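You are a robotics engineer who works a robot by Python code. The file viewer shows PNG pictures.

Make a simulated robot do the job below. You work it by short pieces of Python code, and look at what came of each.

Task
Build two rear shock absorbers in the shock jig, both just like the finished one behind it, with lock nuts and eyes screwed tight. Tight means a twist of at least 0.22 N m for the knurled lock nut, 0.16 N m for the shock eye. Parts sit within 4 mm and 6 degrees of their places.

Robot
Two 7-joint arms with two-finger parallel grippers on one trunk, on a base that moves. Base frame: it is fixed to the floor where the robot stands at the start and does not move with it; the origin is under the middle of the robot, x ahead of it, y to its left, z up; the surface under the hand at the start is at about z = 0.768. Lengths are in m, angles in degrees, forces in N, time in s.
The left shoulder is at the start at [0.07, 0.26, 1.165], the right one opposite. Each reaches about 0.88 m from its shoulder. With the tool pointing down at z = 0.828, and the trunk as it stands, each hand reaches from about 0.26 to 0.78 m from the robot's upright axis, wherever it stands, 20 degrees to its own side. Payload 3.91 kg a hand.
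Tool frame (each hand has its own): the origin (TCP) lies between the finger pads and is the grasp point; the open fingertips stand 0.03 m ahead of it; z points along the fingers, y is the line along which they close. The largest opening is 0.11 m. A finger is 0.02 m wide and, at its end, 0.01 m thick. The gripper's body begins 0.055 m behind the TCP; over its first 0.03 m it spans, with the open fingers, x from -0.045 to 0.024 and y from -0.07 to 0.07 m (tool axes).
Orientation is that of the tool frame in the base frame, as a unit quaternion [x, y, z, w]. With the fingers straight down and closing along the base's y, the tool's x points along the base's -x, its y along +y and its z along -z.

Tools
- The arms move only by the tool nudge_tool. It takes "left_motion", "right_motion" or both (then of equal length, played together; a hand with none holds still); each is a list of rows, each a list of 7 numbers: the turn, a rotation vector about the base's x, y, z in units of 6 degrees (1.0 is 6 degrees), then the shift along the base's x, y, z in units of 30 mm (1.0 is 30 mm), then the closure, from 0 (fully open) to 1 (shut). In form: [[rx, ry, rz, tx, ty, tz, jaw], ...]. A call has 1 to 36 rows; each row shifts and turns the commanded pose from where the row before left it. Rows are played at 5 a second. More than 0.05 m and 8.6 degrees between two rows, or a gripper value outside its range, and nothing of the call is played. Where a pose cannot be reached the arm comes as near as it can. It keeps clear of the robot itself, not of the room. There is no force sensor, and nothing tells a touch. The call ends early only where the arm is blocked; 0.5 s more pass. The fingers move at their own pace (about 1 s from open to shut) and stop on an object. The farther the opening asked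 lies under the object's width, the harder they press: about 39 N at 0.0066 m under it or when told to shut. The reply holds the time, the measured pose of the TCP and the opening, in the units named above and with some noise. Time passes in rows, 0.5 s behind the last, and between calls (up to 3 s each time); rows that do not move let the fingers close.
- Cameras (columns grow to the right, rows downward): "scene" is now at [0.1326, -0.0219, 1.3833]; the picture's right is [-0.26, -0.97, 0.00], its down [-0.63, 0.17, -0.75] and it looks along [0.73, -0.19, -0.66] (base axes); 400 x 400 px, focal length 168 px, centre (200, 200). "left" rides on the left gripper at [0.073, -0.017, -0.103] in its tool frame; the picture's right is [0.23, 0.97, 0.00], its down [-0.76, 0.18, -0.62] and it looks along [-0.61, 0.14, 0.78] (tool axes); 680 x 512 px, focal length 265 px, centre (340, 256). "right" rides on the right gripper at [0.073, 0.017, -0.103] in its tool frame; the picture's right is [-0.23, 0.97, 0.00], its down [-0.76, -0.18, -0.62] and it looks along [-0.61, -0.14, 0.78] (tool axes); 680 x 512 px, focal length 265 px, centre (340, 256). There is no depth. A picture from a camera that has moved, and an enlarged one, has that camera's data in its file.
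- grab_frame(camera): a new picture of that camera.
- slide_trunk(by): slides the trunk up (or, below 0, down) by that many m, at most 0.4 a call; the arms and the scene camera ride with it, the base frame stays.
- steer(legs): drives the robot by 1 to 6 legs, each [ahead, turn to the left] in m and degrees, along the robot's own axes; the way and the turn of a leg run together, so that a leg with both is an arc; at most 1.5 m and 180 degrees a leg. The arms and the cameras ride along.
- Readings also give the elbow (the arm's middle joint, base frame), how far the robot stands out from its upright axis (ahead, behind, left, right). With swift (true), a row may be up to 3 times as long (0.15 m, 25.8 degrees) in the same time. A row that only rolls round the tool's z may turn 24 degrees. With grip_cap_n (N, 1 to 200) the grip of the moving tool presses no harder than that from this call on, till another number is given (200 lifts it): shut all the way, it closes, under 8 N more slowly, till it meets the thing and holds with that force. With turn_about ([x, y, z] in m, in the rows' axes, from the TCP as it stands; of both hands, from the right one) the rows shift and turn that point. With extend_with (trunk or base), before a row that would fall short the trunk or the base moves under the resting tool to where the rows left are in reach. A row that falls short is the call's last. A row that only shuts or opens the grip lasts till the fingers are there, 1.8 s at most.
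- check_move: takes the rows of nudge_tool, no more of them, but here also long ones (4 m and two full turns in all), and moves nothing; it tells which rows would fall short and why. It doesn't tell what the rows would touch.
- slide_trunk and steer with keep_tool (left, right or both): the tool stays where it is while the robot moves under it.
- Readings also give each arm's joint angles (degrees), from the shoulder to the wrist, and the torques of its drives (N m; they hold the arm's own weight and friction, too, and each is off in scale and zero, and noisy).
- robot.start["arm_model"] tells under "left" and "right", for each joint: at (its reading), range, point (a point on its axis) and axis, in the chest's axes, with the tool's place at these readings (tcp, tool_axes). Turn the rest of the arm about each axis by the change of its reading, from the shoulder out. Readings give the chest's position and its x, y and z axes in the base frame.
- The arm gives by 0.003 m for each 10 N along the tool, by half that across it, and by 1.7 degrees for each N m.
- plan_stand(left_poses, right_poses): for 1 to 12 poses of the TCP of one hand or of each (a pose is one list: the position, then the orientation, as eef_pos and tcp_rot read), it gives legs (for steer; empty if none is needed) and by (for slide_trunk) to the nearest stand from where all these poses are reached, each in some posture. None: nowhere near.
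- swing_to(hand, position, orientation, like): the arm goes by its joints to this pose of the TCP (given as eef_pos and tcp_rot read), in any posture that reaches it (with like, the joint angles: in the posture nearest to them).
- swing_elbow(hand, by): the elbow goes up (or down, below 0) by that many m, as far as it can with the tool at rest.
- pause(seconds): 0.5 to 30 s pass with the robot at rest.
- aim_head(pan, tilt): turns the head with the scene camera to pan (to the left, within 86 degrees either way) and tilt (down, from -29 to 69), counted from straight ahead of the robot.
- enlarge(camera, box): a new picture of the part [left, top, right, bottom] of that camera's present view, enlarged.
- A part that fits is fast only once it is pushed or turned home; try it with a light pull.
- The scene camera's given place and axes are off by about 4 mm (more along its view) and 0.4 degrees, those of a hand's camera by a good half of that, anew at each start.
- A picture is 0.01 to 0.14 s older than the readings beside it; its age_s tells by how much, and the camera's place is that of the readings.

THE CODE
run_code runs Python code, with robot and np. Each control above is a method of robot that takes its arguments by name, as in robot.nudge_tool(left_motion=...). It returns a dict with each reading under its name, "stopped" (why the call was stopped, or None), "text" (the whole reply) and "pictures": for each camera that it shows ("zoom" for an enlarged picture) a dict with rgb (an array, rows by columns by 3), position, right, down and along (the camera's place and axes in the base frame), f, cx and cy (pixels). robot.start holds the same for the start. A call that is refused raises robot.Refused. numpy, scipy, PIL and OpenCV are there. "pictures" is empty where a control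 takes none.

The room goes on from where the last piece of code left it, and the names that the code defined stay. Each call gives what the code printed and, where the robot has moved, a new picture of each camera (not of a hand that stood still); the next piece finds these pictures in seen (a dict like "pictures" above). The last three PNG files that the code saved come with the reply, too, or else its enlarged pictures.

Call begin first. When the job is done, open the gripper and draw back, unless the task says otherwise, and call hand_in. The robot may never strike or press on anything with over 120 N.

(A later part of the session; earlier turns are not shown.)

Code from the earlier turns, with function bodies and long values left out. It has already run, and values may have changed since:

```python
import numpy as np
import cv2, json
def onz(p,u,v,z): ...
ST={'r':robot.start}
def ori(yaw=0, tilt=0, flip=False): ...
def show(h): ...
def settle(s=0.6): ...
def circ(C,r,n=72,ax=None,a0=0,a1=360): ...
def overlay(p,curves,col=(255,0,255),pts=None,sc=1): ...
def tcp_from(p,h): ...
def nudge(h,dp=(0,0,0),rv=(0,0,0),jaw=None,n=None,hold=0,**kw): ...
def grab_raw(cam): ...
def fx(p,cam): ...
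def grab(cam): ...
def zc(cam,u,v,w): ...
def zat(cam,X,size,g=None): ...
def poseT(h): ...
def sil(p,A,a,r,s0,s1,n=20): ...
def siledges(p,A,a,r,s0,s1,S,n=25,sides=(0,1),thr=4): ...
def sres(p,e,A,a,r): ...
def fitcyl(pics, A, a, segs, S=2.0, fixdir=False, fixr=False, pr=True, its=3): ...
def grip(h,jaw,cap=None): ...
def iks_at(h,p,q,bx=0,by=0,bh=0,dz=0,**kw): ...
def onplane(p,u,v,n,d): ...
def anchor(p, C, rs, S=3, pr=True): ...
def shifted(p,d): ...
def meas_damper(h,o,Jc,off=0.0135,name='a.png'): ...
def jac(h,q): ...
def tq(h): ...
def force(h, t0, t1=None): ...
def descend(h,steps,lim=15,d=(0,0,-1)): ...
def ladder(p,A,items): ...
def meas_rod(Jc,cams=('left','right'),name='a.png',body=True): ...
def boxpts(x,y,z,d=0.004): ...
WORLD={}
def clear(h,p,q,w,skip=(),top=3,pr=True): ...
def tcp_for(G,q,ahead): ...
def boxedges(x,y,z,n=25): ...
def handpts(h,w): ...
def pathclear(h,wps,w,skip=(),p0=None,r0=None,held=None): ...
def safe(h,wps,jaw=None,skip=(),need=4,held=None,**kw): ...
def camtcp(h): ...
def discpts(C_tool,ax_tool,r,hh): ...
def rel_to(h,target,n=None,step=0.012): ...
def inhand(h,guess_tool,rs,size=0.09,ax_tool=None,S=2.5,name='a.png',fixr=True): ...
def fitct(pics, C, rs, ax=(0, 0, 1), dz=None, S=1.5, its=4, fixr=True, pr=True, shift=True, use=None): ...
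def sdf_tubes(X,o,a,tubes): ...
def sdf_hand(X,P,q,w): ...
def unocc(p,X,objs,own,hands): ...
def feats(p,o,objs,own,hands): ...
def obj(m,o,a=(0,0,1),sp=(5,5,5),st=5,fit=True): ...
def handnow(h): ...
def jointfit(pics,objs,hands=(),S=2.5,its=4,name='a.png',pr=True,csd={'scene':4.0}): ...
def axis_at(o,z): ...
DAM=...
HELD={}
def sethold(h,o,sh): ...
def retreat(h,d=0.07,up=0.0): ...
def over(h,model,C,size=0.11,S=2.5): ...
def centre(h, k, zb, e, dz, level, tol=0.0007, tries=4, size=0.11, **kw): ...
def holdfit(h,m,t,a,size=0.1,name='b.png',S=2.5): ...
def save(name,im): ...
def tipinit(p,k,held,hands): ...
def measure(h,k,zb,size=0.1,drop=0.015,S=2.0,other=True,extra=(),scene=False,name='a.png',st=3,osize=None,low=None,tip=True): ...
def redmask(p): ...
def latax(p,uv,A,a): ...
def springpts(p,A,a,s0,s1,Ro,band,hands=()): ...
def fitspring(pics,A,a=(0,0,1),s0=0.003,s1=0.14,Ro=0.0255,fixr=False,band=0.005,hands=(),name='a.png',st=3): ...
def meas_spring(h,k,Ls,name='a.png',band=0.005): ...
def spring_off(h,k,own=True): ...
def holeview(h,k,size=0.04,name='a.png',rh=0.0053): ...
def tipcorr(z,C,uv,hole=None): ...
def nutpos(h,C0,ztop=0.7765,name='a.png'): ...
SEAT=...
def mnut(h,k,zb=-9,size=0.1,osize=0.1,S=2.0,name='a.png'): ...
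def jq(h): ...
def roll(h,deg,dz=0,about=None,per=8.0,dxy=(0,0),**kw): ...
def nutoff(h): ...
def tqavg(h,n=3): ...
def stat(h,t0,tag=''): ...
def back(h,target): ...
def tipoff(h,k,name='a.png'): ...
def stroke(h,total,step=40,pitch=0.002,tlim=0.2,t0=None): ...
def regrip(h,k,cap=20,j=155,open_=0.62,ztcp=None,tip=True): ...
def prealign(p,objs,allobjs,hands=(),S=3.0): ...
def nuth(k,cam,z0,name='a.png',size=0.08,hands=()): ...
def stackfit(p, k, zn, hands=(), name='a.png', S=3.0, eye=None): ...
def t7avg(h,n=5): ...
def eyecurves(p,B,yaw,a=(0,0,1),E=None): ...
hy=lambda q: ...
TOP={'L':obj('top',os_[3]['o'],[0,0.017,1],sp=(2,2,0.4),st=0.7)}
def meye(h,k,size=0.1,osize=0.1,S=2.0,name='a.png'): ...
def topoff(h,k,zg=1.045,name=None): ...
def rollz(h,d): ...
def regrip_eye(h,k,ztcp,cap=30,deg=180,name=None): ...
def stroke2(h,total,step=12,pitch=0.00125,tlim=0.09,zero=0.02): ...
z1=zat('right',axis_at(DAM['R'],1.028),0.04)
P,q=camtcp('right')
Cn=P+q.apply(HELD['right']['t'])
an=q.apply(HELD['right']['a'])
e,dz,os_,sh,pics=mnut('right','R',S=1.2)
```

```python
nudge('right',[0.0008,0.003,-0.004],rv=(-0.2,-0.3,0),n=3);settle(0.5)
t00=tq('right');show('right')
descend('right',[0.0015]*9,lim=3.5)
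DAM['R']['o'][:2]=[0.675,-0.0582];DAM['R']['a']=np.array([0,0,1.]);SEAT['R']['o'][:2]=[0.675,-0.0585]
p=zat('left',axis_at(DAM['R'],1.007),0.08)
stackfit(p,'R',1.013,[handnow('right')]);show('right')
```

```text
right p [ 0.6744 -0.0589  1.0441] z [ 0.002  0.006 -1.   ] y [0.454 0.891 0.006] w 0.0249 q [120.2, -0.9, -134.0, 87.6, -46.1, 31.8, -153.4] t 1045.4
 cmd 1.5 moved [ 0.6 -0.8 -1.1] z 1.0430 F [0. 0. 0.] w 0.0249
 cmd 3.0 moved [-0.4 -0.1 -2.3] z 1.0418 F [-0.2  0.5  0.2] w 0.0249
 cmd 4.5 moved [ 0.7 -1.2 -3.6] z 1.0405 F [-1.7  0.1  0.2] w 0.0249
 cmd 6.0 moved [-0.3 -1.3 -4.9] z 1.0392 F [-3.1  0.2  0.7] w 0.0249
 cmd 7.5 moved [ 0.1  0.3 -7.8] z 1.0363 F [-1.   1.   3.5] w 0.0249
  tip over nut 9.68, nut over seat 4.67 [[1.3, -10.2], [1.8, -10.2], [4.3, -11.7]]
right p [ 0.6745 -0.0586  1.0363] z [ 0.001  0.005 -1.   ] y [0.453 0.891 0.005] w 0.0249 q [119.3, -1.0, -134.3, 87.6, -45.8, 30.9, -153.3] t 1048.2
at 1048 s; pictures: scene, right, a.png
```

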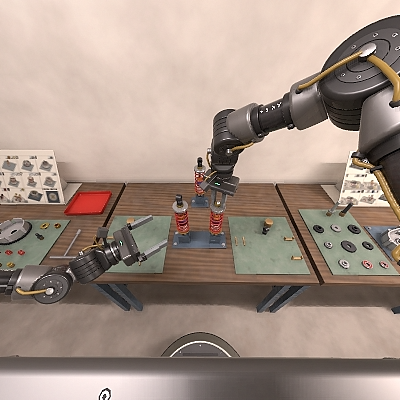

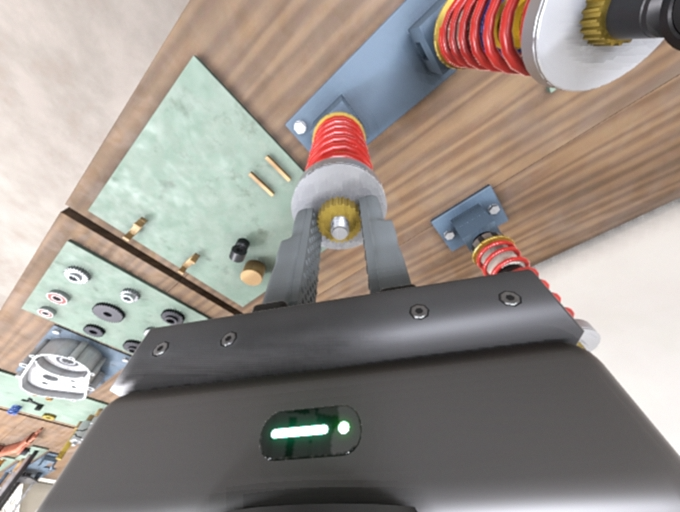

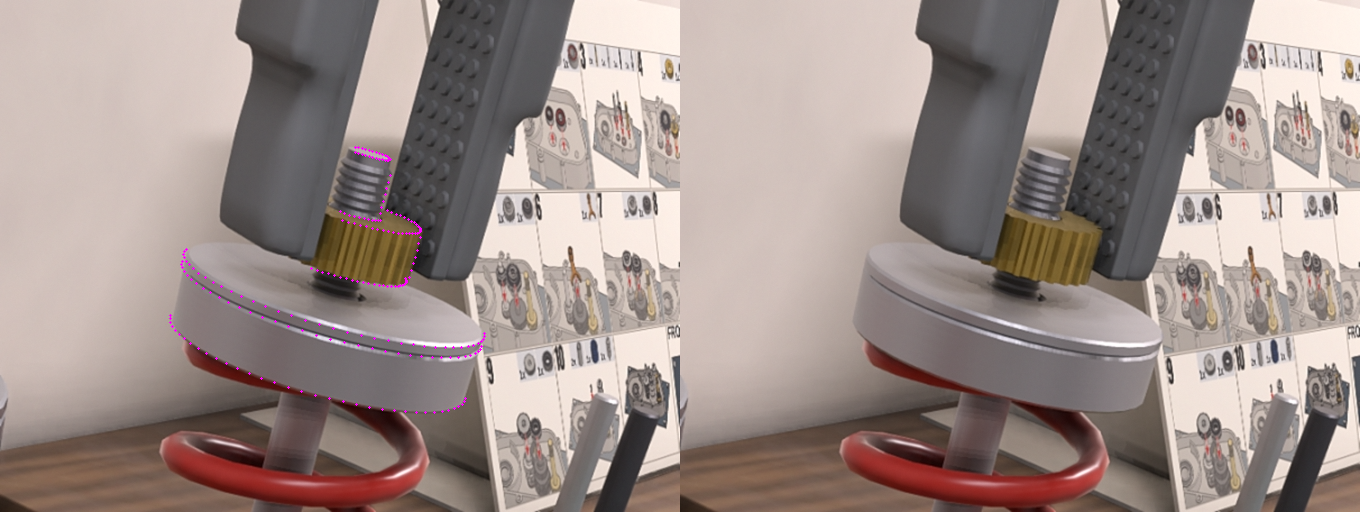

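```python
t1=tq('right')
for i in range(3):
    nudge('right',[0,0,-0.0012],n=1);w=stat('right',t00)
    if w[2]<-3: break
done=stroke('right',300,step=50,pitch=0.00125,t0=t00,tlim=0.2)
p=zat('left',axis_at(DAM['R'],1.007),0.08)
stackfit(p,'R',1.012,[handnow('right')]);show('right')
```

```text
j7 -153.3 P [ 0.6746 -0.0584  1.0363] F [ 0.5  1.  -0.4] t7 -0.12 w 0.025 
 j7 -153.3 P [ 0.6742 -0.0583  1.0363] F [ 1.4  2.3 -3.3] t7 -0.16 w 0.025 
50 j7 -109.7 P [ 0.6751 -0.0591  1.0365] F [-5.1  0.4 -0.8] t7 -0.04 w 0.025 
100 j7 -64.2 P [ 0.6749 -0.0591  1.0358] F [-6.8  1.4  0.7] t7 -0.16 w 0.025 
150 j7 -14.3 P [ 0.6745 -0.0588  1.0356] F [-5.8  1.8 -0.3] t7 -0.09 w 0.025 
200 j7 35.1 P [ 0.6741 -0.0584  1.036 ] F [-6.5  1.8  0.8] t7 0.02 w 0.025 
250 j7 86.1 P [ 0.6739 -0.0588  1.0356] F [-8.5  0.7  0.4] t7 -0.06 w 0.025 
300 j7 135.2 P [ 0.6747 -0.0587  1.035 ] F [-7.6  0.4  4.1] t7 -0.04 w 0.025 
Traceback (most recent call last):
  File "code179", line 7, in <module>
    stackfit(p,'R',1.012,[handnow('right')]);show('right')
    ~~~~~~~~^^^^^^^^^^^^^^^^^^^^^^^^^^^^^^^^
  File "code149", line 16, in stackfit
    d=D[score(F[i],D).argmax(),0];dd.append(d)
        ~~~~~^^^^^^^^
  File "code149", line 10, in score
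    uv=np.vstack([f[3] for f in F]);n=np.vstack([f[4] for f in F])
ValueError: need at least one array to concatenate
at 1059 s; pictures: scene, right, 3194_zoom.png
```

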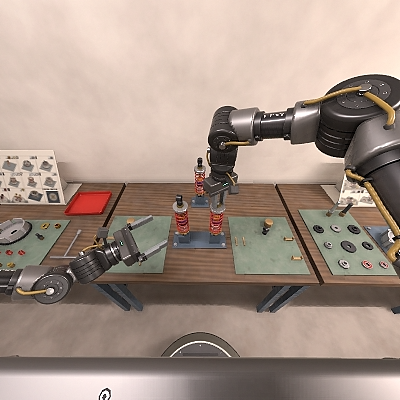

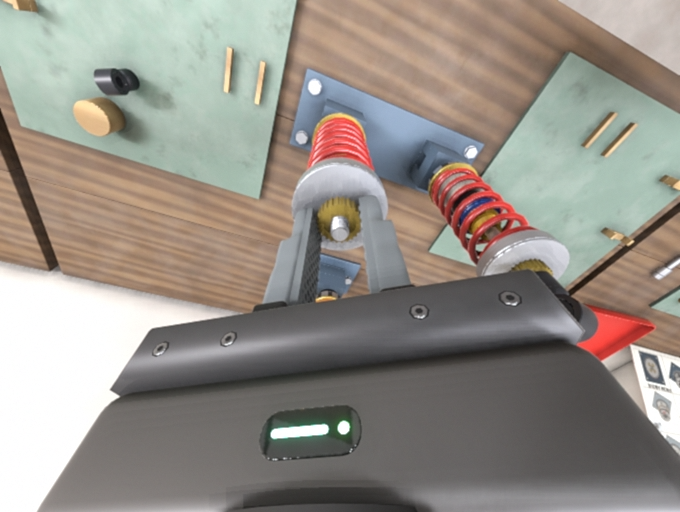

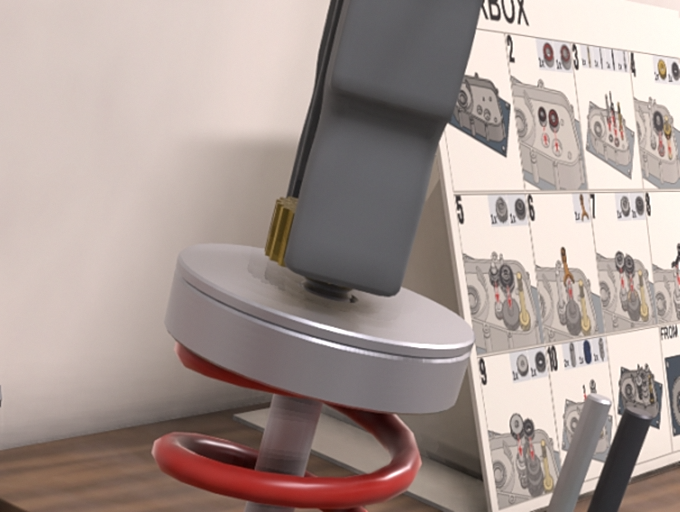

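```python
nudge('right',[0,0,0.001],n=1)
t00=regrip('right','R',cap=25,ztcp=1.0352)
p=zat('left',axis_at(DAM['R'],1.007),0.08)
stackfit(p,'R',1.012,[handnow('right')])
print(t7avg('right',6))
nudge('right',[0,0,-0.001],n=1)
done=stroke('right',300,step=60,pitch=0.00125,t0=t00,tlim=0.25)
```

```text
width 0.0419
  tip [ 0.6739 -0.0592  1.0227] TCP [ 0.6733 -0.059   1.0353] tip-axis mm [ 0.6  -0.18] tilt [-0.17  0.06]
  tip [ 0.6755 -0.0593  1.0227] TCP [ 0.6751 -0.059   1.0366] tip-axis mm [ 0.39 -0.29] tilt [-0.08  0.06]
  width 0.0248
 j7 -153.6 P [ 0.6738 -0.0587  1.0363] F [ 0.8 -0.7  5.6] t7 -0.15 w 0.0248 
  tip over nut 10.64, nut over seat 3.67 [[1.3, -9.2], [2.8, -9.2], [5.3, -10.7]]
(np.float64(-0.10000000000000002), np.float64(0.041633319989322654))
60 j7 -100.1 P [ 0.6746 -0.0601  1.0362] F [-0.9  0.8 -1.1] t7 -0.13 w 0.0248 
120 j7 -44.4 P [ 0.6735 -0.0596  1.0361] F [-5.7  1.5  1.8] t7 -0.01 w 0.0248 
180 j7 16.0 P [ 0.6747 -0.0595  1.0355] F [-5.4  0.2  2.8] t7 -0.08 w 0.0248 
240 j7 75.3 P [ 0.6749 -0.0587  1.0349] F [-6.1  0.5  5.6] t7 -0.13 w 0.0248 
300 j7 135.3 P [ 0.675  -0.0599  1.0348] F [-4.4  0.6  7. ] t7 -0.20 w 0.0248
at 1083 s; pictures: scene, a.png
```

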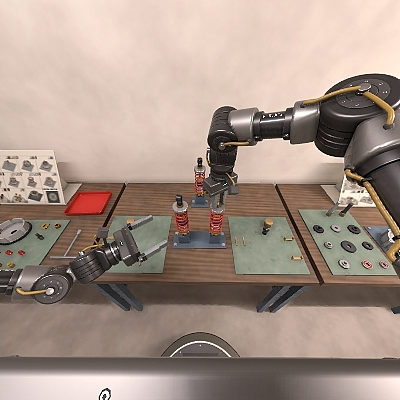

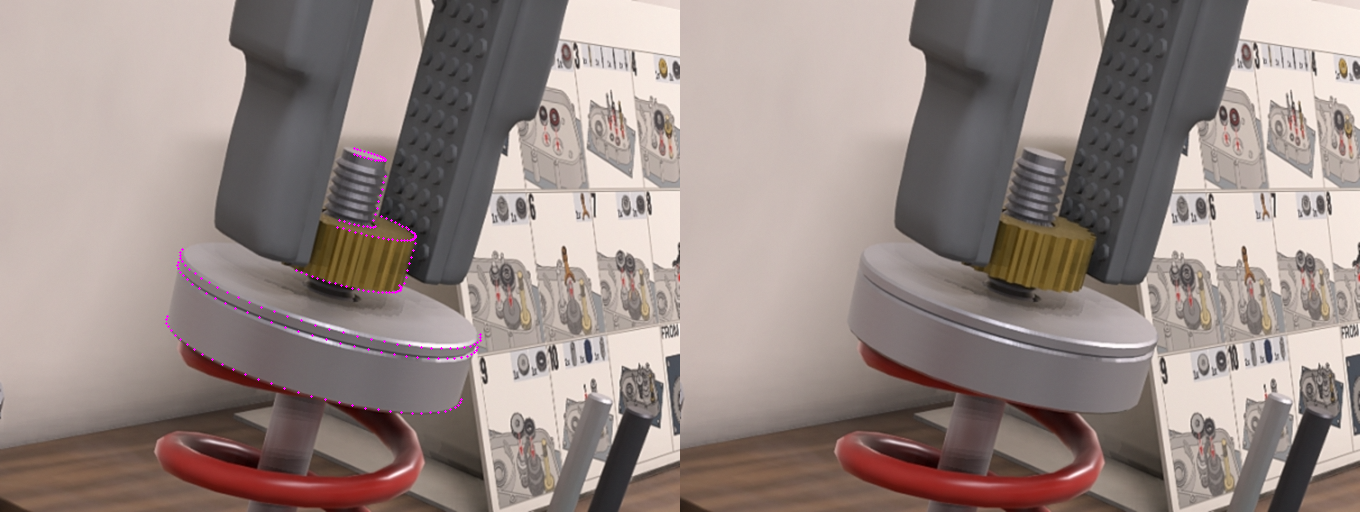

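```python
for zt,zn in ((1.0342,1.011),(1.0332,1.010)):
    t00=regrip('right','R',cap=25,ztcp=zt)
    p=zat('left',axis_at(DAM['R'],1.007),0.08)
    stackfit(p,'R',zn,[handnow('right')])
    nudge('right',[0,0,-0.001],n=1)
    done=stroke('right',300,step=60,pitch=0.00125,t0=t00,tlim=0.3)
t00=regrip('right','R',cap=200,ztcp=1.0322)
p=zat('left',axis_at(DAM['R'],1.007),0.08)
stackfit(p,'R',1.009,[handnow('right')])
print(t7avg('right',10))
```

```text
width 0.0419
  tip [ 0.6743 -0.059   1.0227] TCP [ 0.6731 -0.0599  1.0352] tip-axis mm [1.29 0.96] tilt [-0.03 -0.2 ]
  tip [ 0.6751 -0.0573  1.0227] TCP [ 0.6762 -0.058   1.0349] tip-axis mm [-1.09  0.88] tilt [-0.   -0.25]
  width 0.0248
 j7 -154.0 P [ 0.6761 -0.0585  1.0352] F [ 0.8 -0.3 -1.3] t7 -0.08 w 0.0248 
  tip over nut 11.74, nut over seat 2.75 [[-0.2, -9.2], [0.8, -8.7], [1.3, -10.2]]
60 j7 -100.4 P [ 0.6755 -0.0587  1.0353] F [-3.3  1.4 -1.2] t7 -0.03 w 0.0248 
120 j7 -45.4 P [ 0.6758 -0.0586  1.0352] F [-4.2  3.6  2.1] t7 -0.01 w 0.0248 
180 j7 15.1 P [ 0.6757 -0.0579  1.0339] F [-3.4  2.4 -1.4] t7 -0.11 w 0.0248 
240 j7 74.2 P [ 0.6745 -0.0588  1.0343] F [-5.7  1.7  2.5] t7 -0.02 w 0.0247 
300 j7 134.8 P [ 0.6758 -0.0597  1.0343] F [-5.4  2.3  4.6] t7 -0.13 w 0.0247 
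  width 0.0415
  tip [ 0.675  -0.0604  1.0227] TCP [ 0.6754 -0.059   1.0338] tip-axis mm [-0.57 -1.32] tilt [ 0.24 -0.11]
  tip [ 0.6739 -0.0592  1.0227] TCP [ 0.6738 -0.0592  1.0331] tip-axis mm [0.18 0.02] tilt [-0.3  -0.04]
  width 0.025
 j7 -154.0 P [ 0.6748 -0.0593  1.0329] F [ 0.8 -1.4 -0.5] t7 -0.13 w 0.025 
  tip over nut 12.74, nut over seat 1.65 [[4.8, -8.2], [3.8, -8.2], [6.8, -9.7]]
60 j7 -100.2 P [ 0.6765 -0.0584  1.0333] F [-2.7  0.8  2.2] t7 -0.07 w 0.0246 
120 j7 -44.9 P [ 0.6762 -0.0598  1.0327] F [-5.1  0.9  2.3] t7 -0.04 w 0.0246 
180 j7 16.0 P [ 0.6758 -0.0599  1.0324] F [-5.8  0.1  3. ] t7 -0.10 w 0.0246 
240 j7 74.9 P [ 0.6762 -0.0589  1.0325] F [-4.3  1.3  4.5] t7 -0.09 w 0.0246 
300 j7 135.5 P [ 0.6757 -0.0604  1.032 ] F [-4.4  0.9 11.4] t7 -0.10 w 0.0246 
  width 0.0415
  tip [ 0.6742 -0.0604  1.0227] TCP [ 0.6747 -0.0601  1.0315] tip-axis mm [-0.44 -0.21] tilt [-0.07 -0.21]
  tip [ 0.6737 -0.0596  1.0227] TCP [ 0.6741 -0.0591  1.033 ] tip-axis mm [-0.44 -0.36] tilt [-0.01 -0.3 ]
  width 0.0242
 j7 -153.9 P [ 0.6742 -0.0595  1.0329] F [-2.6 -0.7  0. ] t7 -0.15 w 0.0242 
  tip over nut 13.89, nut over seat 0.34 [[2.8, -9.7], [3.8, -8.2], [4.8, -12.2]]
(np.float64(-0.10300000000000001), np.float64(0.033778691508109075))
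at 1138 s; pictures: scene, right, a.png
```

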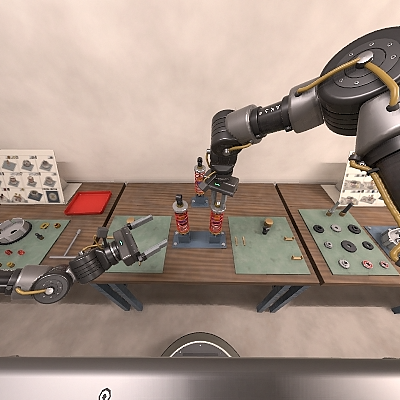

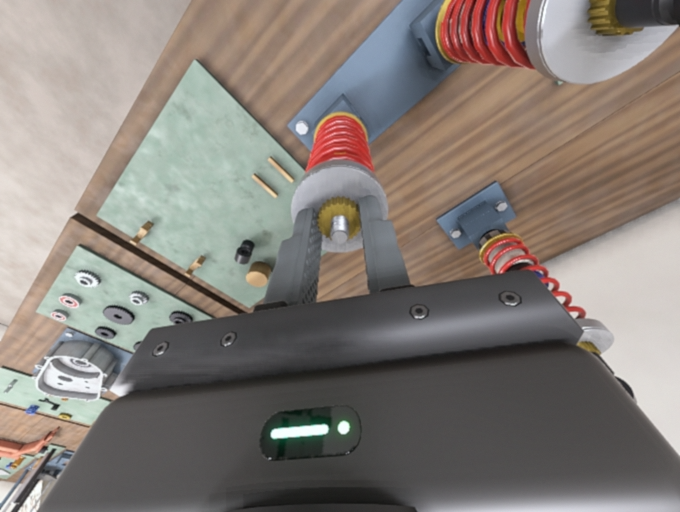

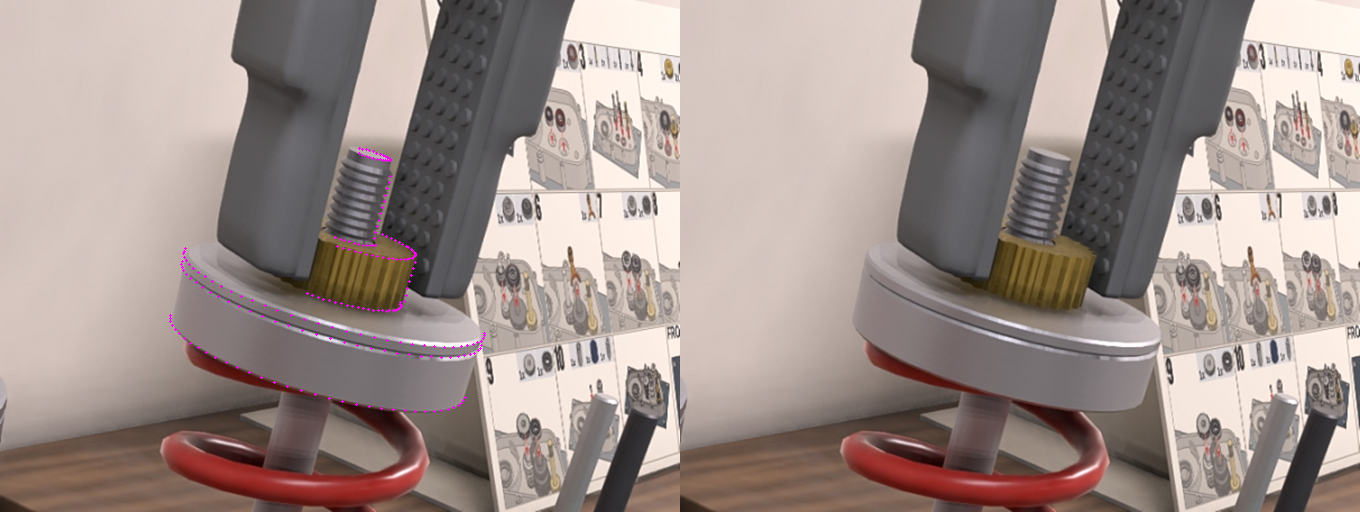

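```python
Z7=-0.10
nudge('right',[0,0,-0.001],n=1)
done=stroke2('right',150,step=25,tlim=0.17,zero=Z7)
L=[]
for i in range(28):
    s=5 if L and max(L)>0.12 else 10
    roll('right',-s);done+=s;t=tq('right')[6]-Z7;L.append(t)
    print('%d j7 %.1f t %.2f w %.4f'%(done,jq('right')[6],t,ST['r']['right_grip_width']),poseT('right')[0])
    if len(L)>2 and np.mean(L[-3:])>0.37 or t>0.5 or jq('right')[6]>150: break
print(np.array(t7avg('right',4))-[Z7,0])
```

```text
turned 150 torques [-0.06, 0.0, 0.02, 0.08, -0.08, 0.12] yaw of y -88.7 j7 -13.4 [ 0.6744 -0.0599  1.0323] 
160 j7 -2.8 t 0.14 w 0.0244 [ 0.6754 -0.0594  1.033 ]
165 j7 1.6 t 0.07 w 0.0244 [ 0.6747 -0.0593  1.0324]
170 j7 6.5 t 0.11 w 0.0244 [ 0.6751 -0.0598  1.0327]
175 j7 11.4 t -0.04 w 0.0244 [ 0.6749 -0.0602  1.0333]
180 j7 17.5 t 0.11 w 0.0244 [ 0.6744 -0.0597  1.0327]
185 j7 22.2 t 0.08 w 0.0244 [ 0.6751 -0.0594  1.0328]
190 j7 26.8 t 0.07 w 0.0244 [ 0.675  -0.0593  1.0328]
195 j7 31.4 t 0.08 w 0.0244 [ 0.6749 -0.0599  1.0323]
200 j7 36.9 t 0.08 w 0.0244 [ 0.6757 -0.061   1.0325]
205 j7 41.4 t 0.15 w 0.0244 [ 0.6746 -0.061   1.0332]
210 j7 46.5 t 0.25 w 0.0244 [ 0.6758 -0.0605  1.0328]
215 j7 51.3 t 0.18 w 0.0244 [ 0.6745 -0.0601  1.0337]
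220 j7 55.9 t 0.22 w 0.0244 [ 0.6745 -0.0598  1.0331]
225 j7 62.1 t 0.22 w 0.0244 [ 0.6746 -0.0599  1.0328]
230 j7 66.8 t 0.25 w 0.0244 [ 0.6747 -0.0596  1.033 ]
235 j7 70.8 t 0.30 w 0.0244 [ 0.6753 -0.0596  1.0331]
240 j7 75.8 t 0.29 w 0.0244 [ 0.6743 -0.0612  1.0335]
245 j7 82.1 t 0.33 w 0.0244 [ 0.6743 -0.0597  1.0334]
250 j7 87.1 t 0.24 w 0.0244 [ 0.6751 -0.0599  1.0326]
255 j7 91.2 t 0.31 w 0.0244 [ 0.6747 -0.061   1.0332]
260 j7 95.9 t 0.33 w 0.0244 [ 0.6756 -0.0606  1.0328]
265 j7 101.3 t 0.25 w 0.0244 [ 0.6756 -0.0603  1.0338]
270 j7 105.8 t 0.47 w 0.0244 [ 0.6752 -0.0598  1.0322]
275 j7 111.5 t 0.40 w 0.0245 [ 0.6752 -0.06    1.0323]
[0.135 0.032]
at 1162 s; pictures: scene, right
```

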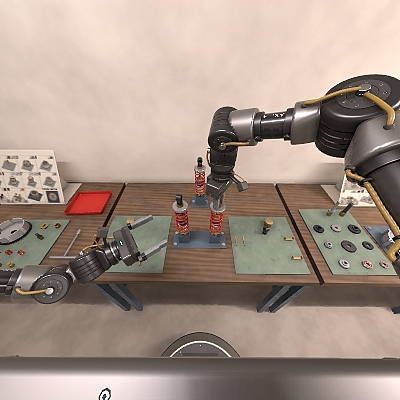

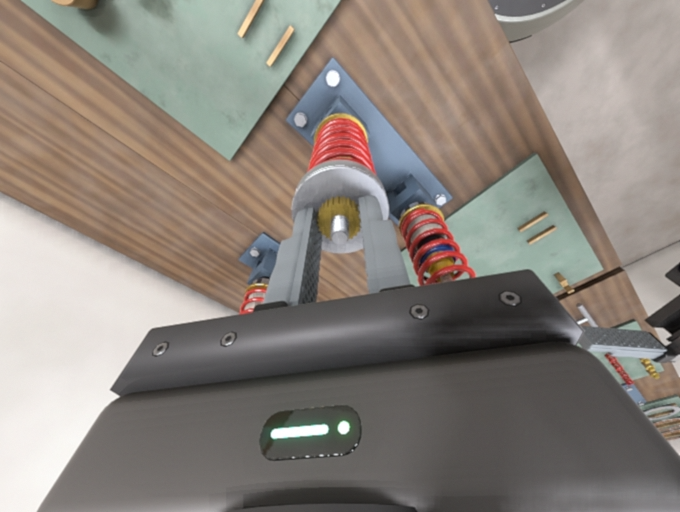

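```python
t00=regrip('right','R',cap=200,j=80,ztcp=1.0318)
z0=t7avg('right',8)[0];print('zero',z0)
L=[];log=[]
for i in range(12):
    roll('right',-5);t=tq('right')[6]-Z7;L.append(t)
    print('%d j7 %.1f t %.2f w %.4f'%(5*i+5,jq('right')[6],t,ST['r']['right_grip_width']),poseT('right')[0])
    log.append(zat('right',axis_at(DAM['R'],1.008),0.06))
    if len(L)>2 and np.mean(L[-3:])>0.45 or t>0.6: break
save('a.png',np.vstack([np.hstack([cv2.resize(l['rgb'],(340,256)) for l in log[i:i+4]]+[np.zeros((256,340,3),np.uint8)]*(4-len(log[i:i+4]))) for i in range(0,len(log),4)]))
```

```text
width 0.0414
  tip [ 0.6743 -0.0613  1.0227] TCP [ 0.6747 -0.0602  1.032 ] tip-axis mm [-0.29 -1.11] tilt [-0.17 -0.06]
  tip [ 0.6746 -0.0618  1.0227] TCP [ 0.6747 -0.0617  1.0324] tip-axis mm [-0.05  0.  ] tilt [-0.14 -0.2 ]
  width 0.0247
 j7 -79.2 P [ 0.6756 -0.0621  1.0326] F [ 2.1 -0.3 -2. ] t7 -0.05 w 0.0247 
zero -0.08124999999999999
5 j7 -74.8 t 0.14 w 0.0242 [ 0.6746 -0.0613  1.0324]
10 j7 -70.8 t 0.16 w 0.0241 [ 0.6754 -0.0613  1.0325]
15 j7 -66.5 t 0.33 w 0.0241 [ 0.6753 -0.0627  1.033 ]
20 j7 -62.2 t 0.40 w 0.0241 [ 0.6765 -0.0615  1.0325]
25 j7 -57.6 t 0.41 w 0.0241 [ 0.6755 -0.0623  1.0324]
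30 j7 -53.3 t 0.38 w 0.0241 [ 0.6751 -0.0608  1.0324]
35 j7 -48.6 t 0.47 w 0.0241 [ 0.6757 -0.0607  1.0321]
40 j7 -44.2 t 0.55 w 0.0242 [ 0.6748 -0.0609  1.0323]
at 1177 s; pictures: scene, right, a.png
```

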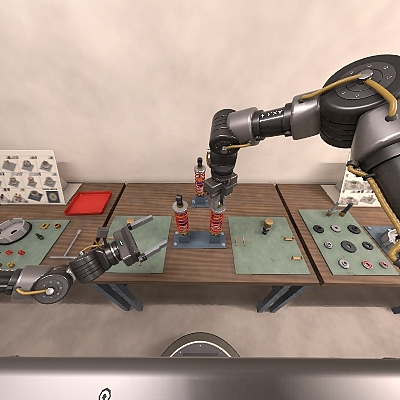

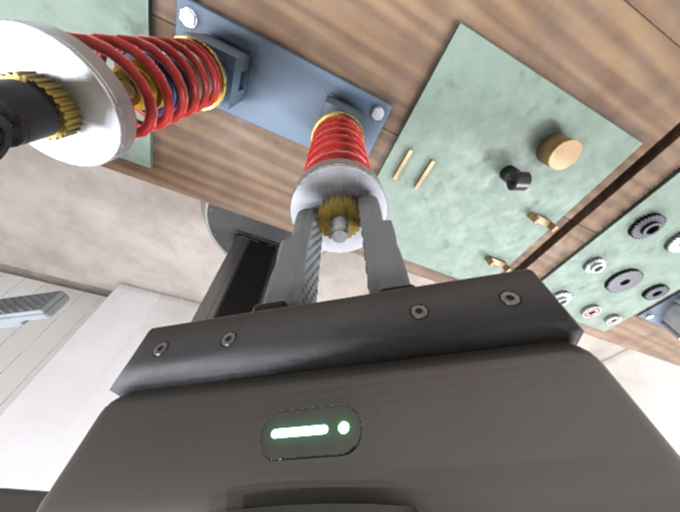

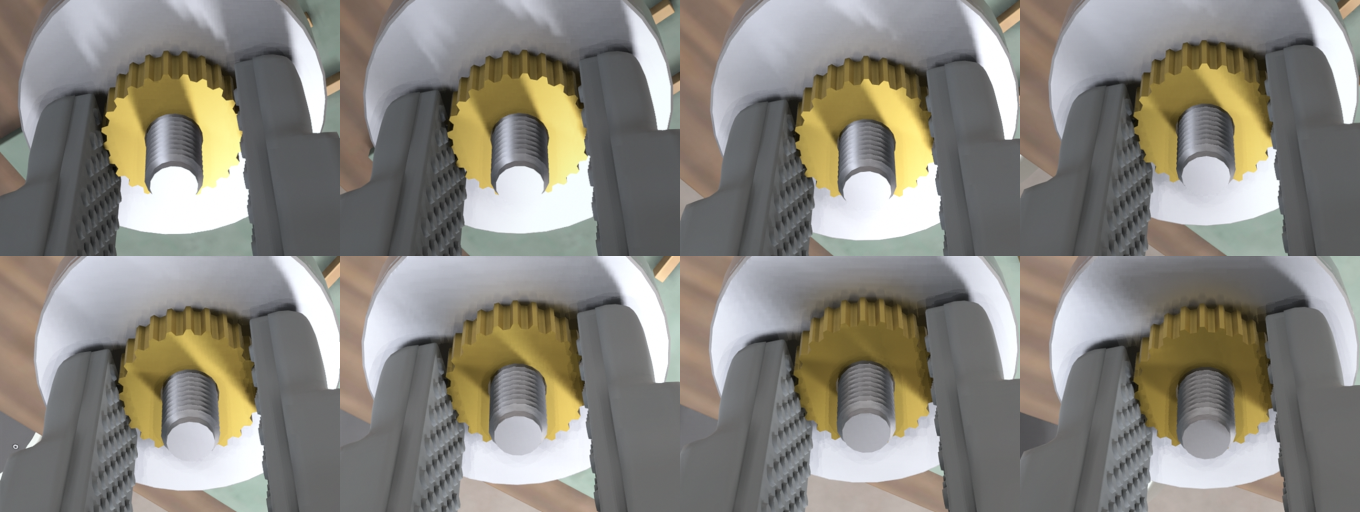

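```python
roll('right',2);grip('right',0.55);settle(0.5)
nudge('right',[0,0,0.05],n=3);back('right',-12);settle()
WORLD['damR'].append((.675,-.061,.0135,1.009))
p=zat('left',axis_at(DAM['R'],1.007),0.08);save('b.png',p['rgb'])
q=ori(0,0,True)
safe('right',[([0.68,-0.15,1.09],q),([0.70,-0.26,1.02],q),([0.696,-0.262,0.875],q)],jaw=0.55);settle()
E0=[0.761,-0.269,0.795]
e2=zat('right',E0,0.09)
save('a.png',e2['rgb'])
```

```text
width 0.0494
  clear [(30.2, 'fing', 'damR'), (53.5, 'fing', 'eyeR'), (64.9, 'fing', 'pegs')]
  err mm [ 1.6 -1.8 -0.3] deg [ 0.04  0.08 -0.07]
right p [ 0.6976 -0.2638  0.8747] z [-0.001  0.001 -1.   ] y [-0.001 -1.    -0.001] w 0.0494 q [94.4, 25.2, -124.9, 80.3, -57.9, 9.4, -33.1] t 1184.3
at 1185 s; pictures: scene, right, b.png, a.png
```

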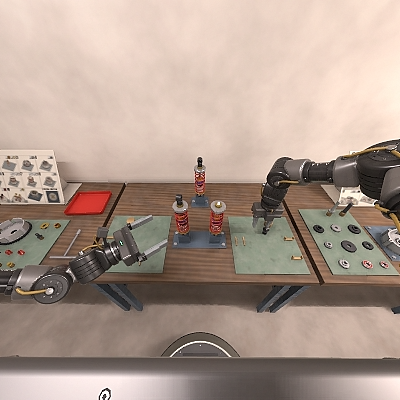

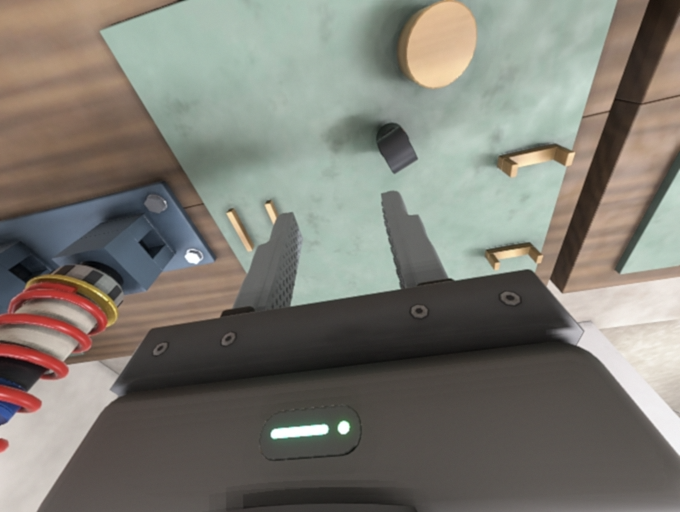

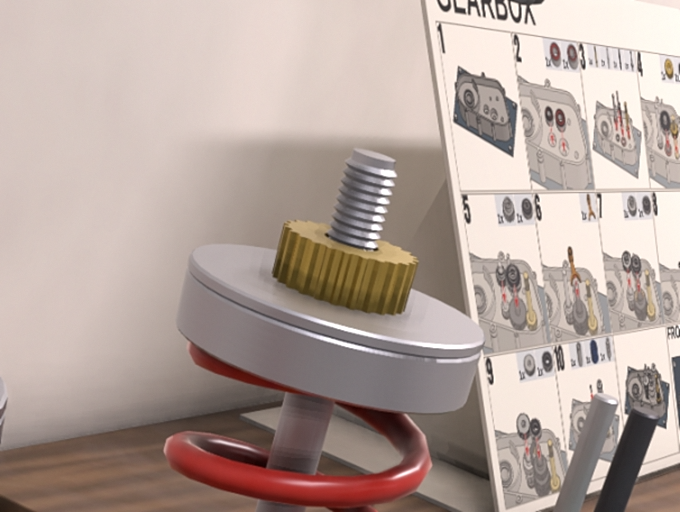

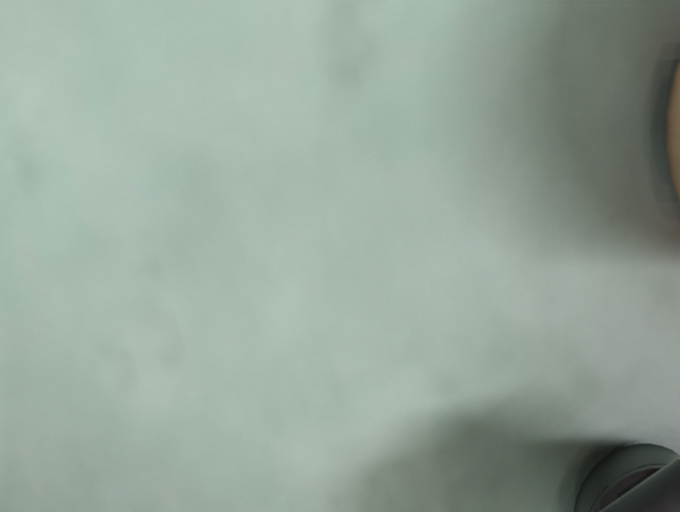

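```python
g=grab('right')
X=onz(g,399,152,0.800);print(X, 'peg',onz(g,438,43,0.80))
e2=zat('right',X,0.09)
save('a.png',e2['rgb'])
s=zat('scene',X,0.12);save('b.png',overlay(s,[circ(np.r_[X[:2],0.7675],0.0105)]))
```

```text
[ 0.7116 -0.3075  0.8   ] peg [ 0.7633 -0.3328  0.8   ]
at 1185 s; pictures: a.png, b.png
```

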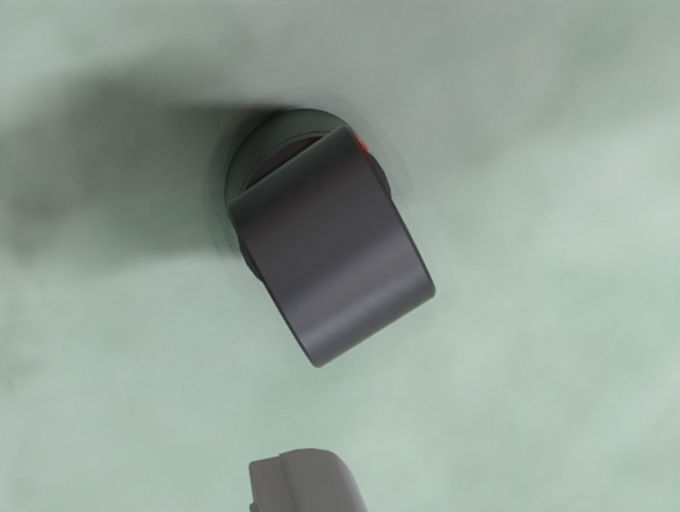

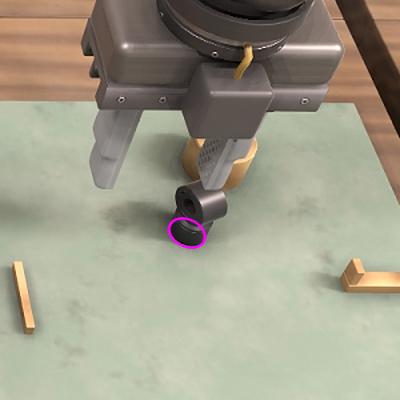

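```python
X=np.array([onz(e2,u,v,0.800) for u,v in [(227,205),(346,123),(437,293),(316,369)]])
print(X.mean(0),np.linalg.norm(X[1]-X[0]),np.linalg.norm(X[2]-X[3]),np.linalg.norm(X[0]-X[3]),np.linalg.norm(X[1]-X[2]))
b=(X[0]-X[1]+X[3]-X[2]);y1=np.degrees(np.arctan2(b[1],b[0]));b=(X[0]+X[1]-X[2]-X[3]);y2=np.degrees(np.arctan2(b[1],b[0]))+90;print(y1,y2)
B=np.r_[X.mean(0)[:2],0.7675];yw=y1
WORLD['eyeR']=[(B[0],B[1],0.0135,0.813)]
save('c.png',overlay(e2,eyecurves(e2,B,yw)))
hyaw=(yw+90+90)%180-90;print(hyaw)
q=ori(hyaw,0,True)
safe('right',[([B[0],B[1],0.88],q),([B[0],B[1],0.85],q)],jaw=0.6,skip=('eyeR',));settle()
e5=zat('right',B+[0,0,0.027],0.09)
P,q_=camtcp('right');print(P,hy(q_)%180)
save('a.png',np.hstack([overlay(e5,eyecurves(e5,B,yw)),e5['rgb']]))
```

```text
[ 0.7124 -0.3066  0.8   ] 0.017030390874282975 0.01823413522469021 0.02597263094929099 0.025873966892680986
111.8050943757171 111.46743696082385
21.80509437571709
  clear [(21.4, 'fing', 'pegs'), (61.4, 'fing', 'cradles'), (137.0, 'body', 'mat')]
  err mm [-1.2  1.1  1.3] deg [-0.06  0.18  0.26]
right p [ 0.7112 -0.3055  0.8513] z [-0.003 -0.001 -1.   ] y [ 0.376 -0.927 -0.   ] w 0.0444 q [90.7, 27.5, -124.5, 72.6, -57.3, 10.4, -63.7] t 1186.4
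[ 0.7106 -0.3055  0.8518] 112.01133070828101
at 1187 s; pictures: scene, right, c.png, a.png
```

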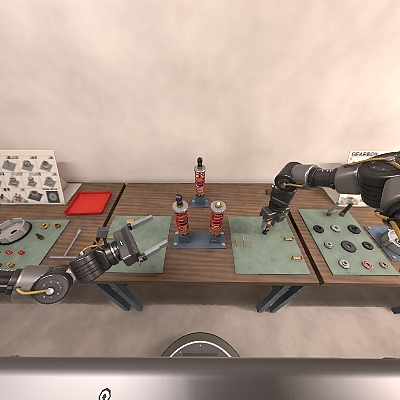

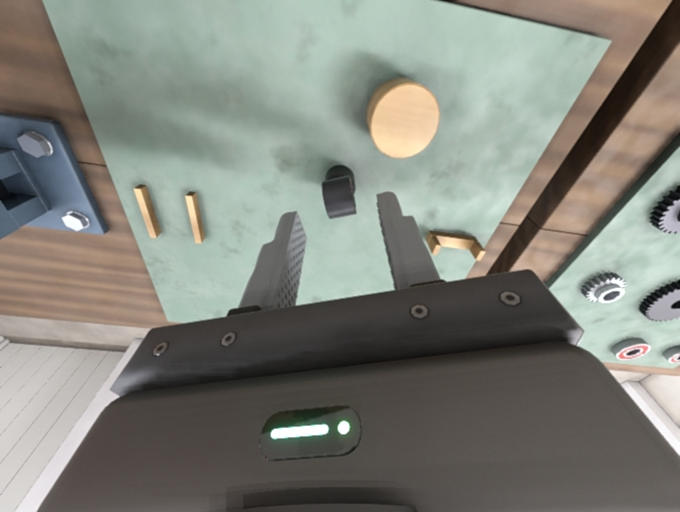

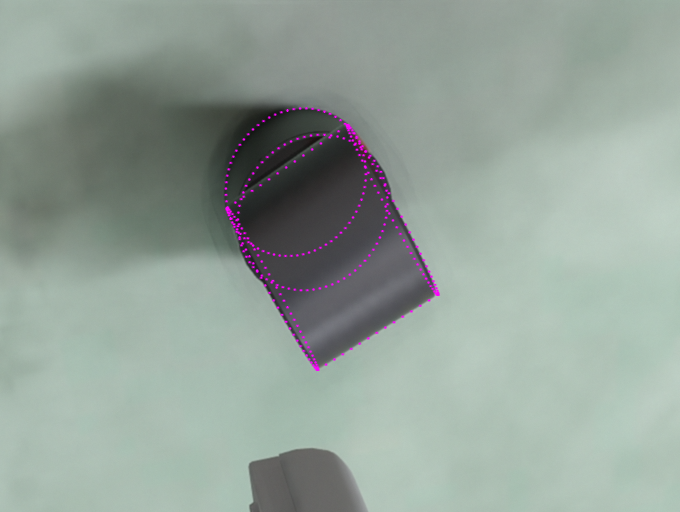

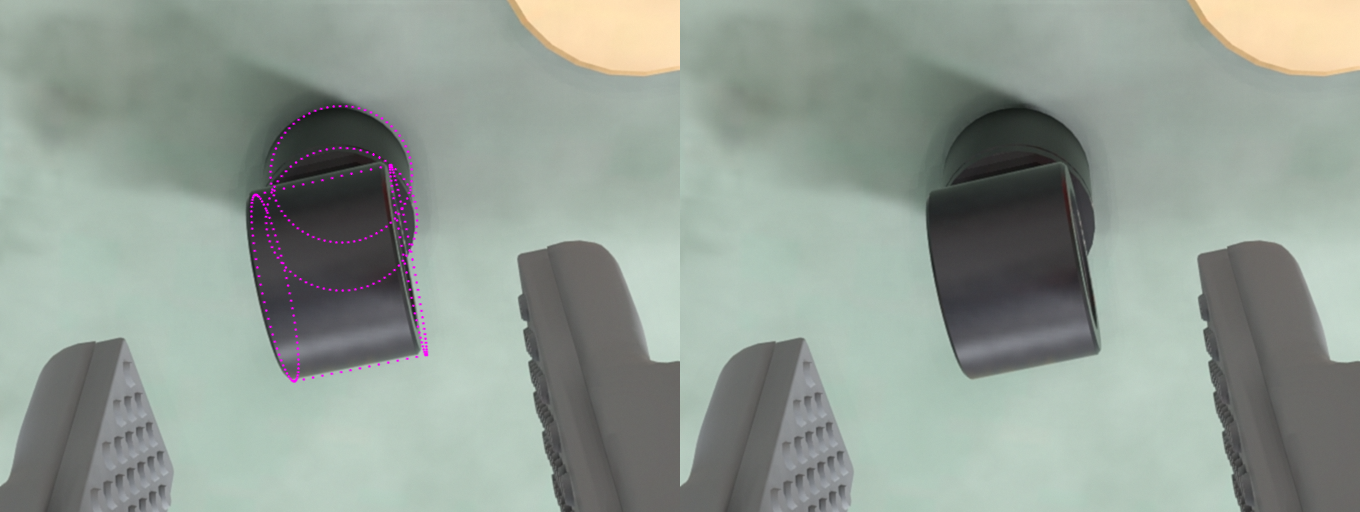

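```python
grip('right',0.66)
d=B[:2]-P[:2]+np.array([-0.376,0.927])*0.0003
nudge('right',[d[0],d[1],0.8195-P[2]],rv=(0.05,-0.15,-0.2),n=4);settle()
e6=zat('right',B+[0,0,0.027],0.08)
P,q_=camtcp('right');print(P,q_.apply([0,0,1]))
Bt=P+q_.apply([0,0,1])*(P[2]-0.7675)
save('a.png',np.hstack([overlay(e6,eyecurves(e6,Bt,yw)),e6['rgb']]))
```

```text
width 0.0375
[ 0.7125 -0.3056  0.8191] [-0.0015 -0.0009 -1.    ]
at 1190 s; pictures: scene, right, a.png
```

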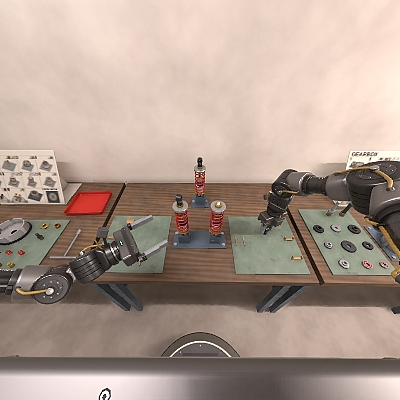

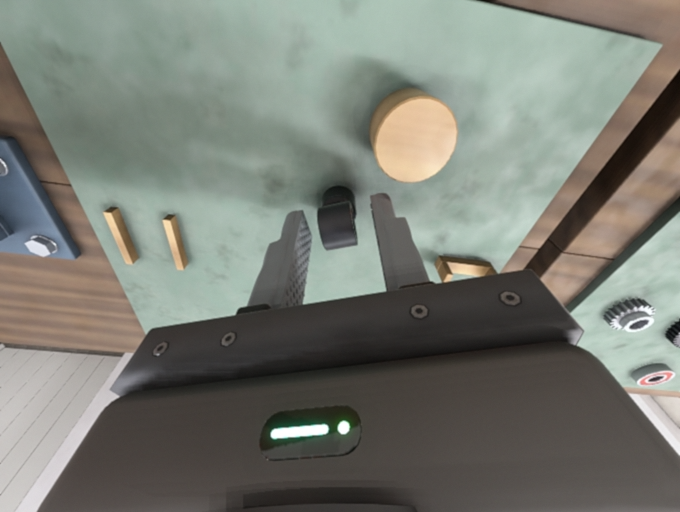

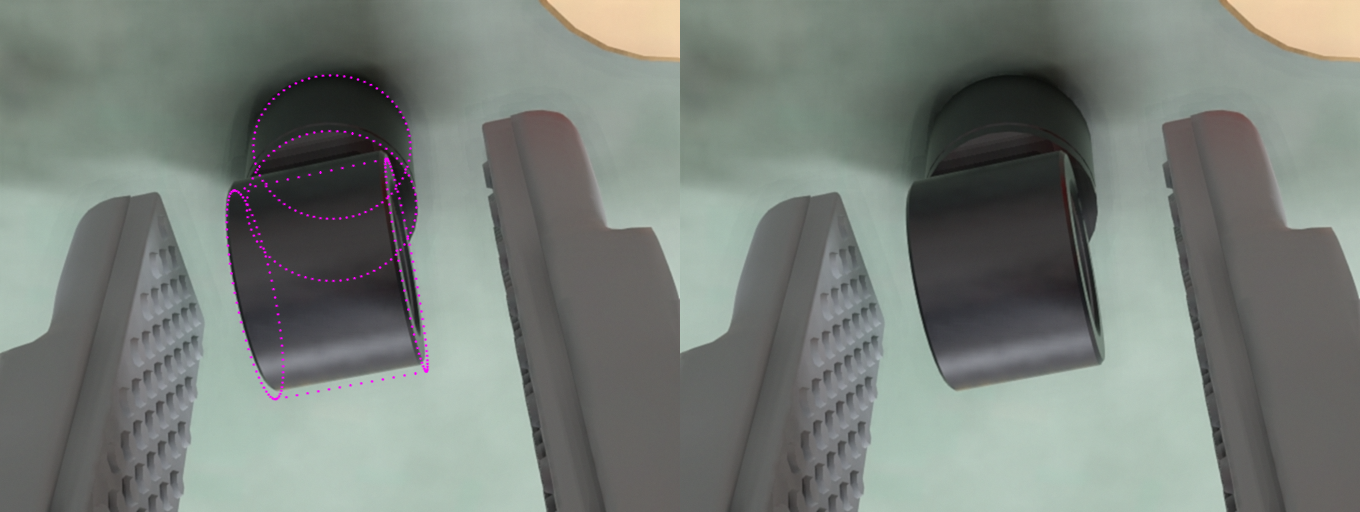

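```python
grip('right',0.78);grip('right',1.0,cap=6);settle(1.0);grip('right',1.0,cap=30);settle(0.5)
show('right');Pg=poseT('right')[0]
nudge('right',[0,0,0.05],n=4);settle()
P,q_=camtcp('right')
e7=zat('right',P+[0,0,-0.025],0.08)
Bt=P+q_.apply([0,0,Pg[2]-0.7675])
save('b.png',np.hstack([overlay(e7,eyecurves(e7,Bt,hy(q_),a=-q_.apply([0,0,1]))),e7['rgb']]))
assert 0.017<ST['r']['right_grip_width']<0.019
del WORLD['eyeR']
HELD['right']=dict(m='eye',t=np.array([0,0,Pg[2]-0.7675]),a=np.array([0,0,-1.]))
q=ori(86,0,True)
safe('right',[([0.70,-0.29,1.0],ori(30,0,True)),([0.68,-0.19,1.11],ori(50,0,True)),([0.675,-0.061,1.11],q),([0.675,-0.061,1.084],q)]);settle()
TOP['R']=obj('top',[0.675,-0.061,1.008],[0,-0.013,1],sp=(2,2,0.4),st=0.7)
e,dz,os_,sh,pics=meye('right','R',S=3)
print(hy(poseT('right')[1]))
```

```text
width 0.0243
  width 0.018
  width 0.0177
right p [ 0.7126 -0.3067  0.8192] z [ 0.001 -0.001 -1.   ] y [ 0.371 -0.928  0.002] w 0.0177 q [86.8, 26.1, -124.8, 68.6, -54.8, 9.7, -64.9] t 1194.4
  clear [(31.2, 'fing', 'damR'), (57.4, 'fing', 'pegs'), (171.7, 'body', 'mat')]
  err mm [-0.   0.1 -0.1] deg [-0.04  0.17 -0.1 ]
right p [ 0.675  -0.0609  1.0839] z [-0.003 -0.001 -1.   ] y [ 0.997 -0.071 -0.003] w 0.0177 q [117.4, 3.0, -119.7, 83.6, -65.0, 30.3, -95.5] t 1200.2
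   top [ 0.6749 -0.0623  1.0082] tilt [ 0.  -0.4]
   eye [ 0.6753 -0.0609  1.0316] tilt [-0.1 -0.1]
   cam shifts {'left': [-1.2, 0.0, -1.9], 'right': [1.0, 0.3, 1.0]} rms 0.33 409
   lower end off axis mm [0.4  1.51] above tip 8.7 above nut 23.4 tilt vs rod [-0.1  0.4]
-4.111158684483111
at 1201 s; pictures: scene, right, b.png, a.png
```

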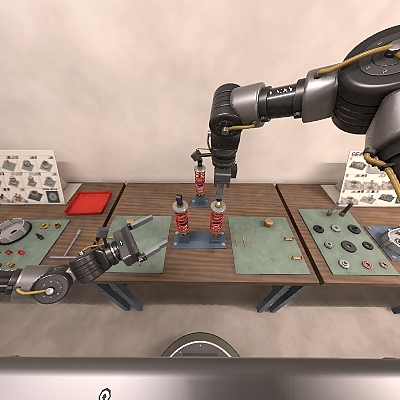

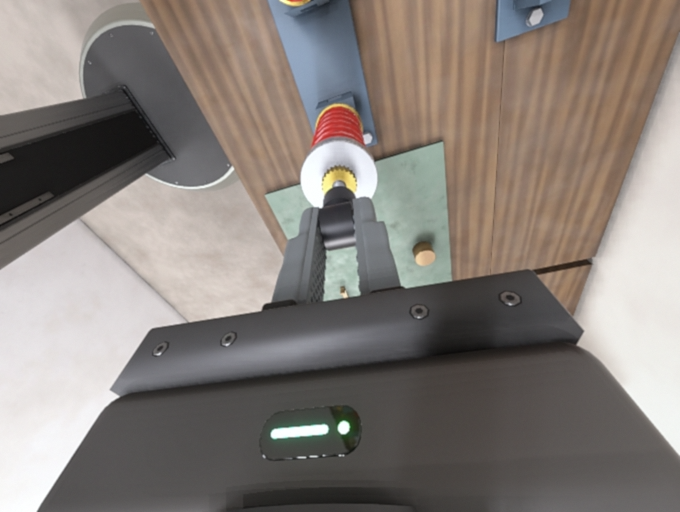

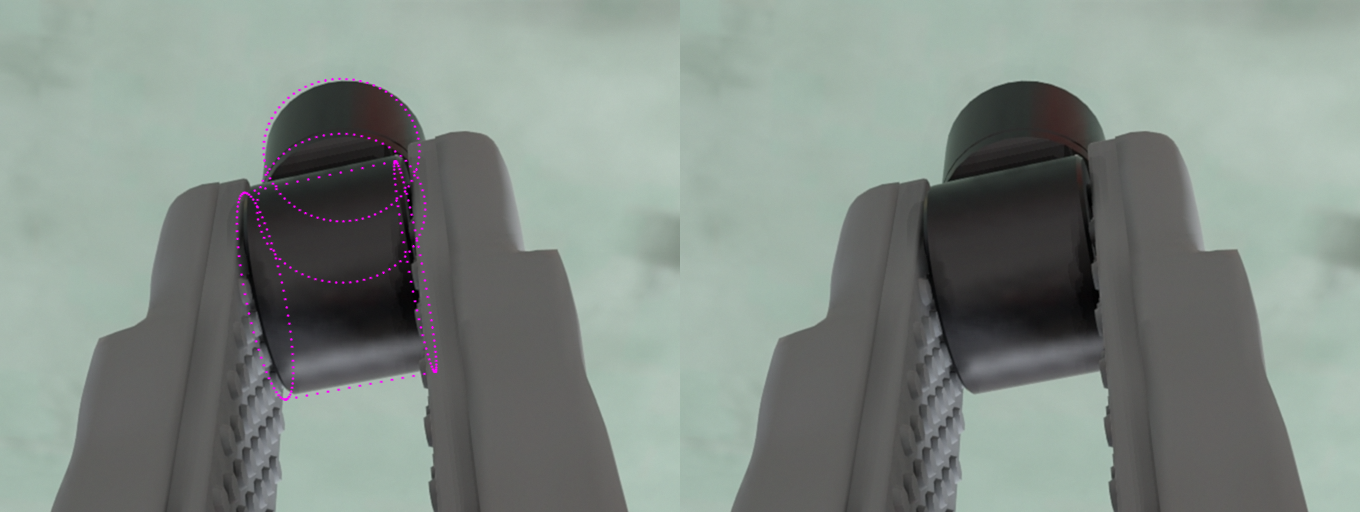

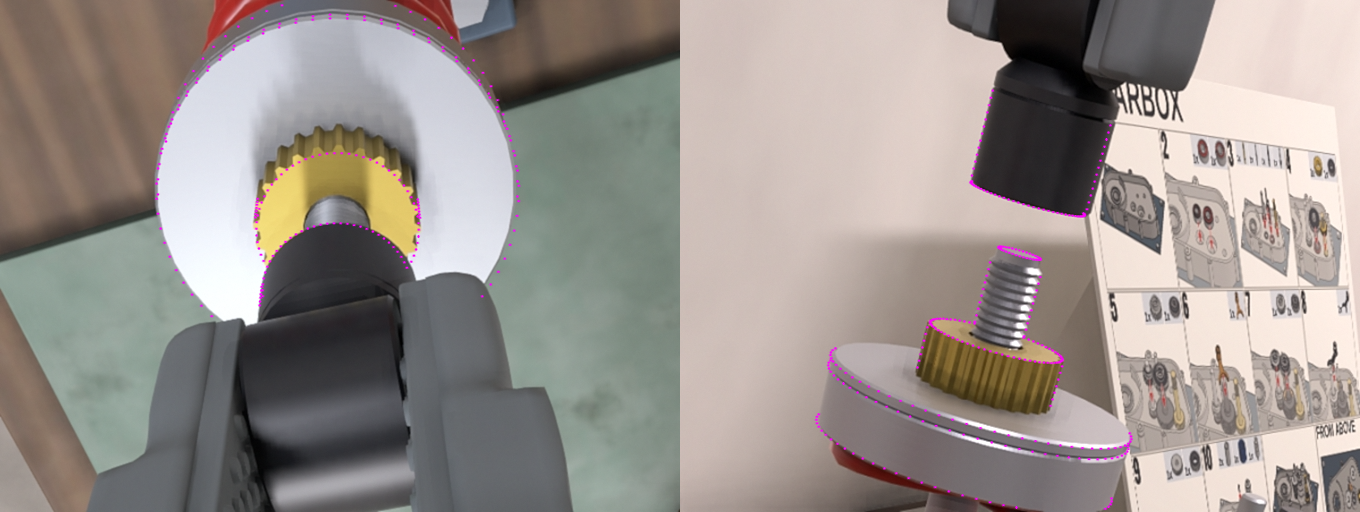

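```python
nudge('right',[-0.0004,-0.0015,-0.007],n=3);settle();show('right')
e,dz,os_,sh,pics=meye('right','R')
```

```text
right p [ 0.6741 -0.0614  1.0763] z [-0.003 -0.    -1.   ] y [ 0.997 -0.072 -0.003] w 0.0177 q [116.7, 3.2, -119.7, 84.2, -64.7, 29.4, -95.1] t 1202.3
   top [ 0.6748 -0.0619  1.0078] tilt [ 0.3 -1. ]
   eye [ 0.6739 -0.0622  1.0239] tilt [ 0.4 -0.1]
   cam shifts {'left': [-0.8, -0.2, -0.3], 'right': [0.8, 0.4, 1.4]} rms 0.38 261
   lower end off axis mm [-0.98 -0.05] above tip 1.4 above nut 16.1 tilt vs rod [0.1 0.9]
at 1202 s; pictures: scene, right, a.png
```

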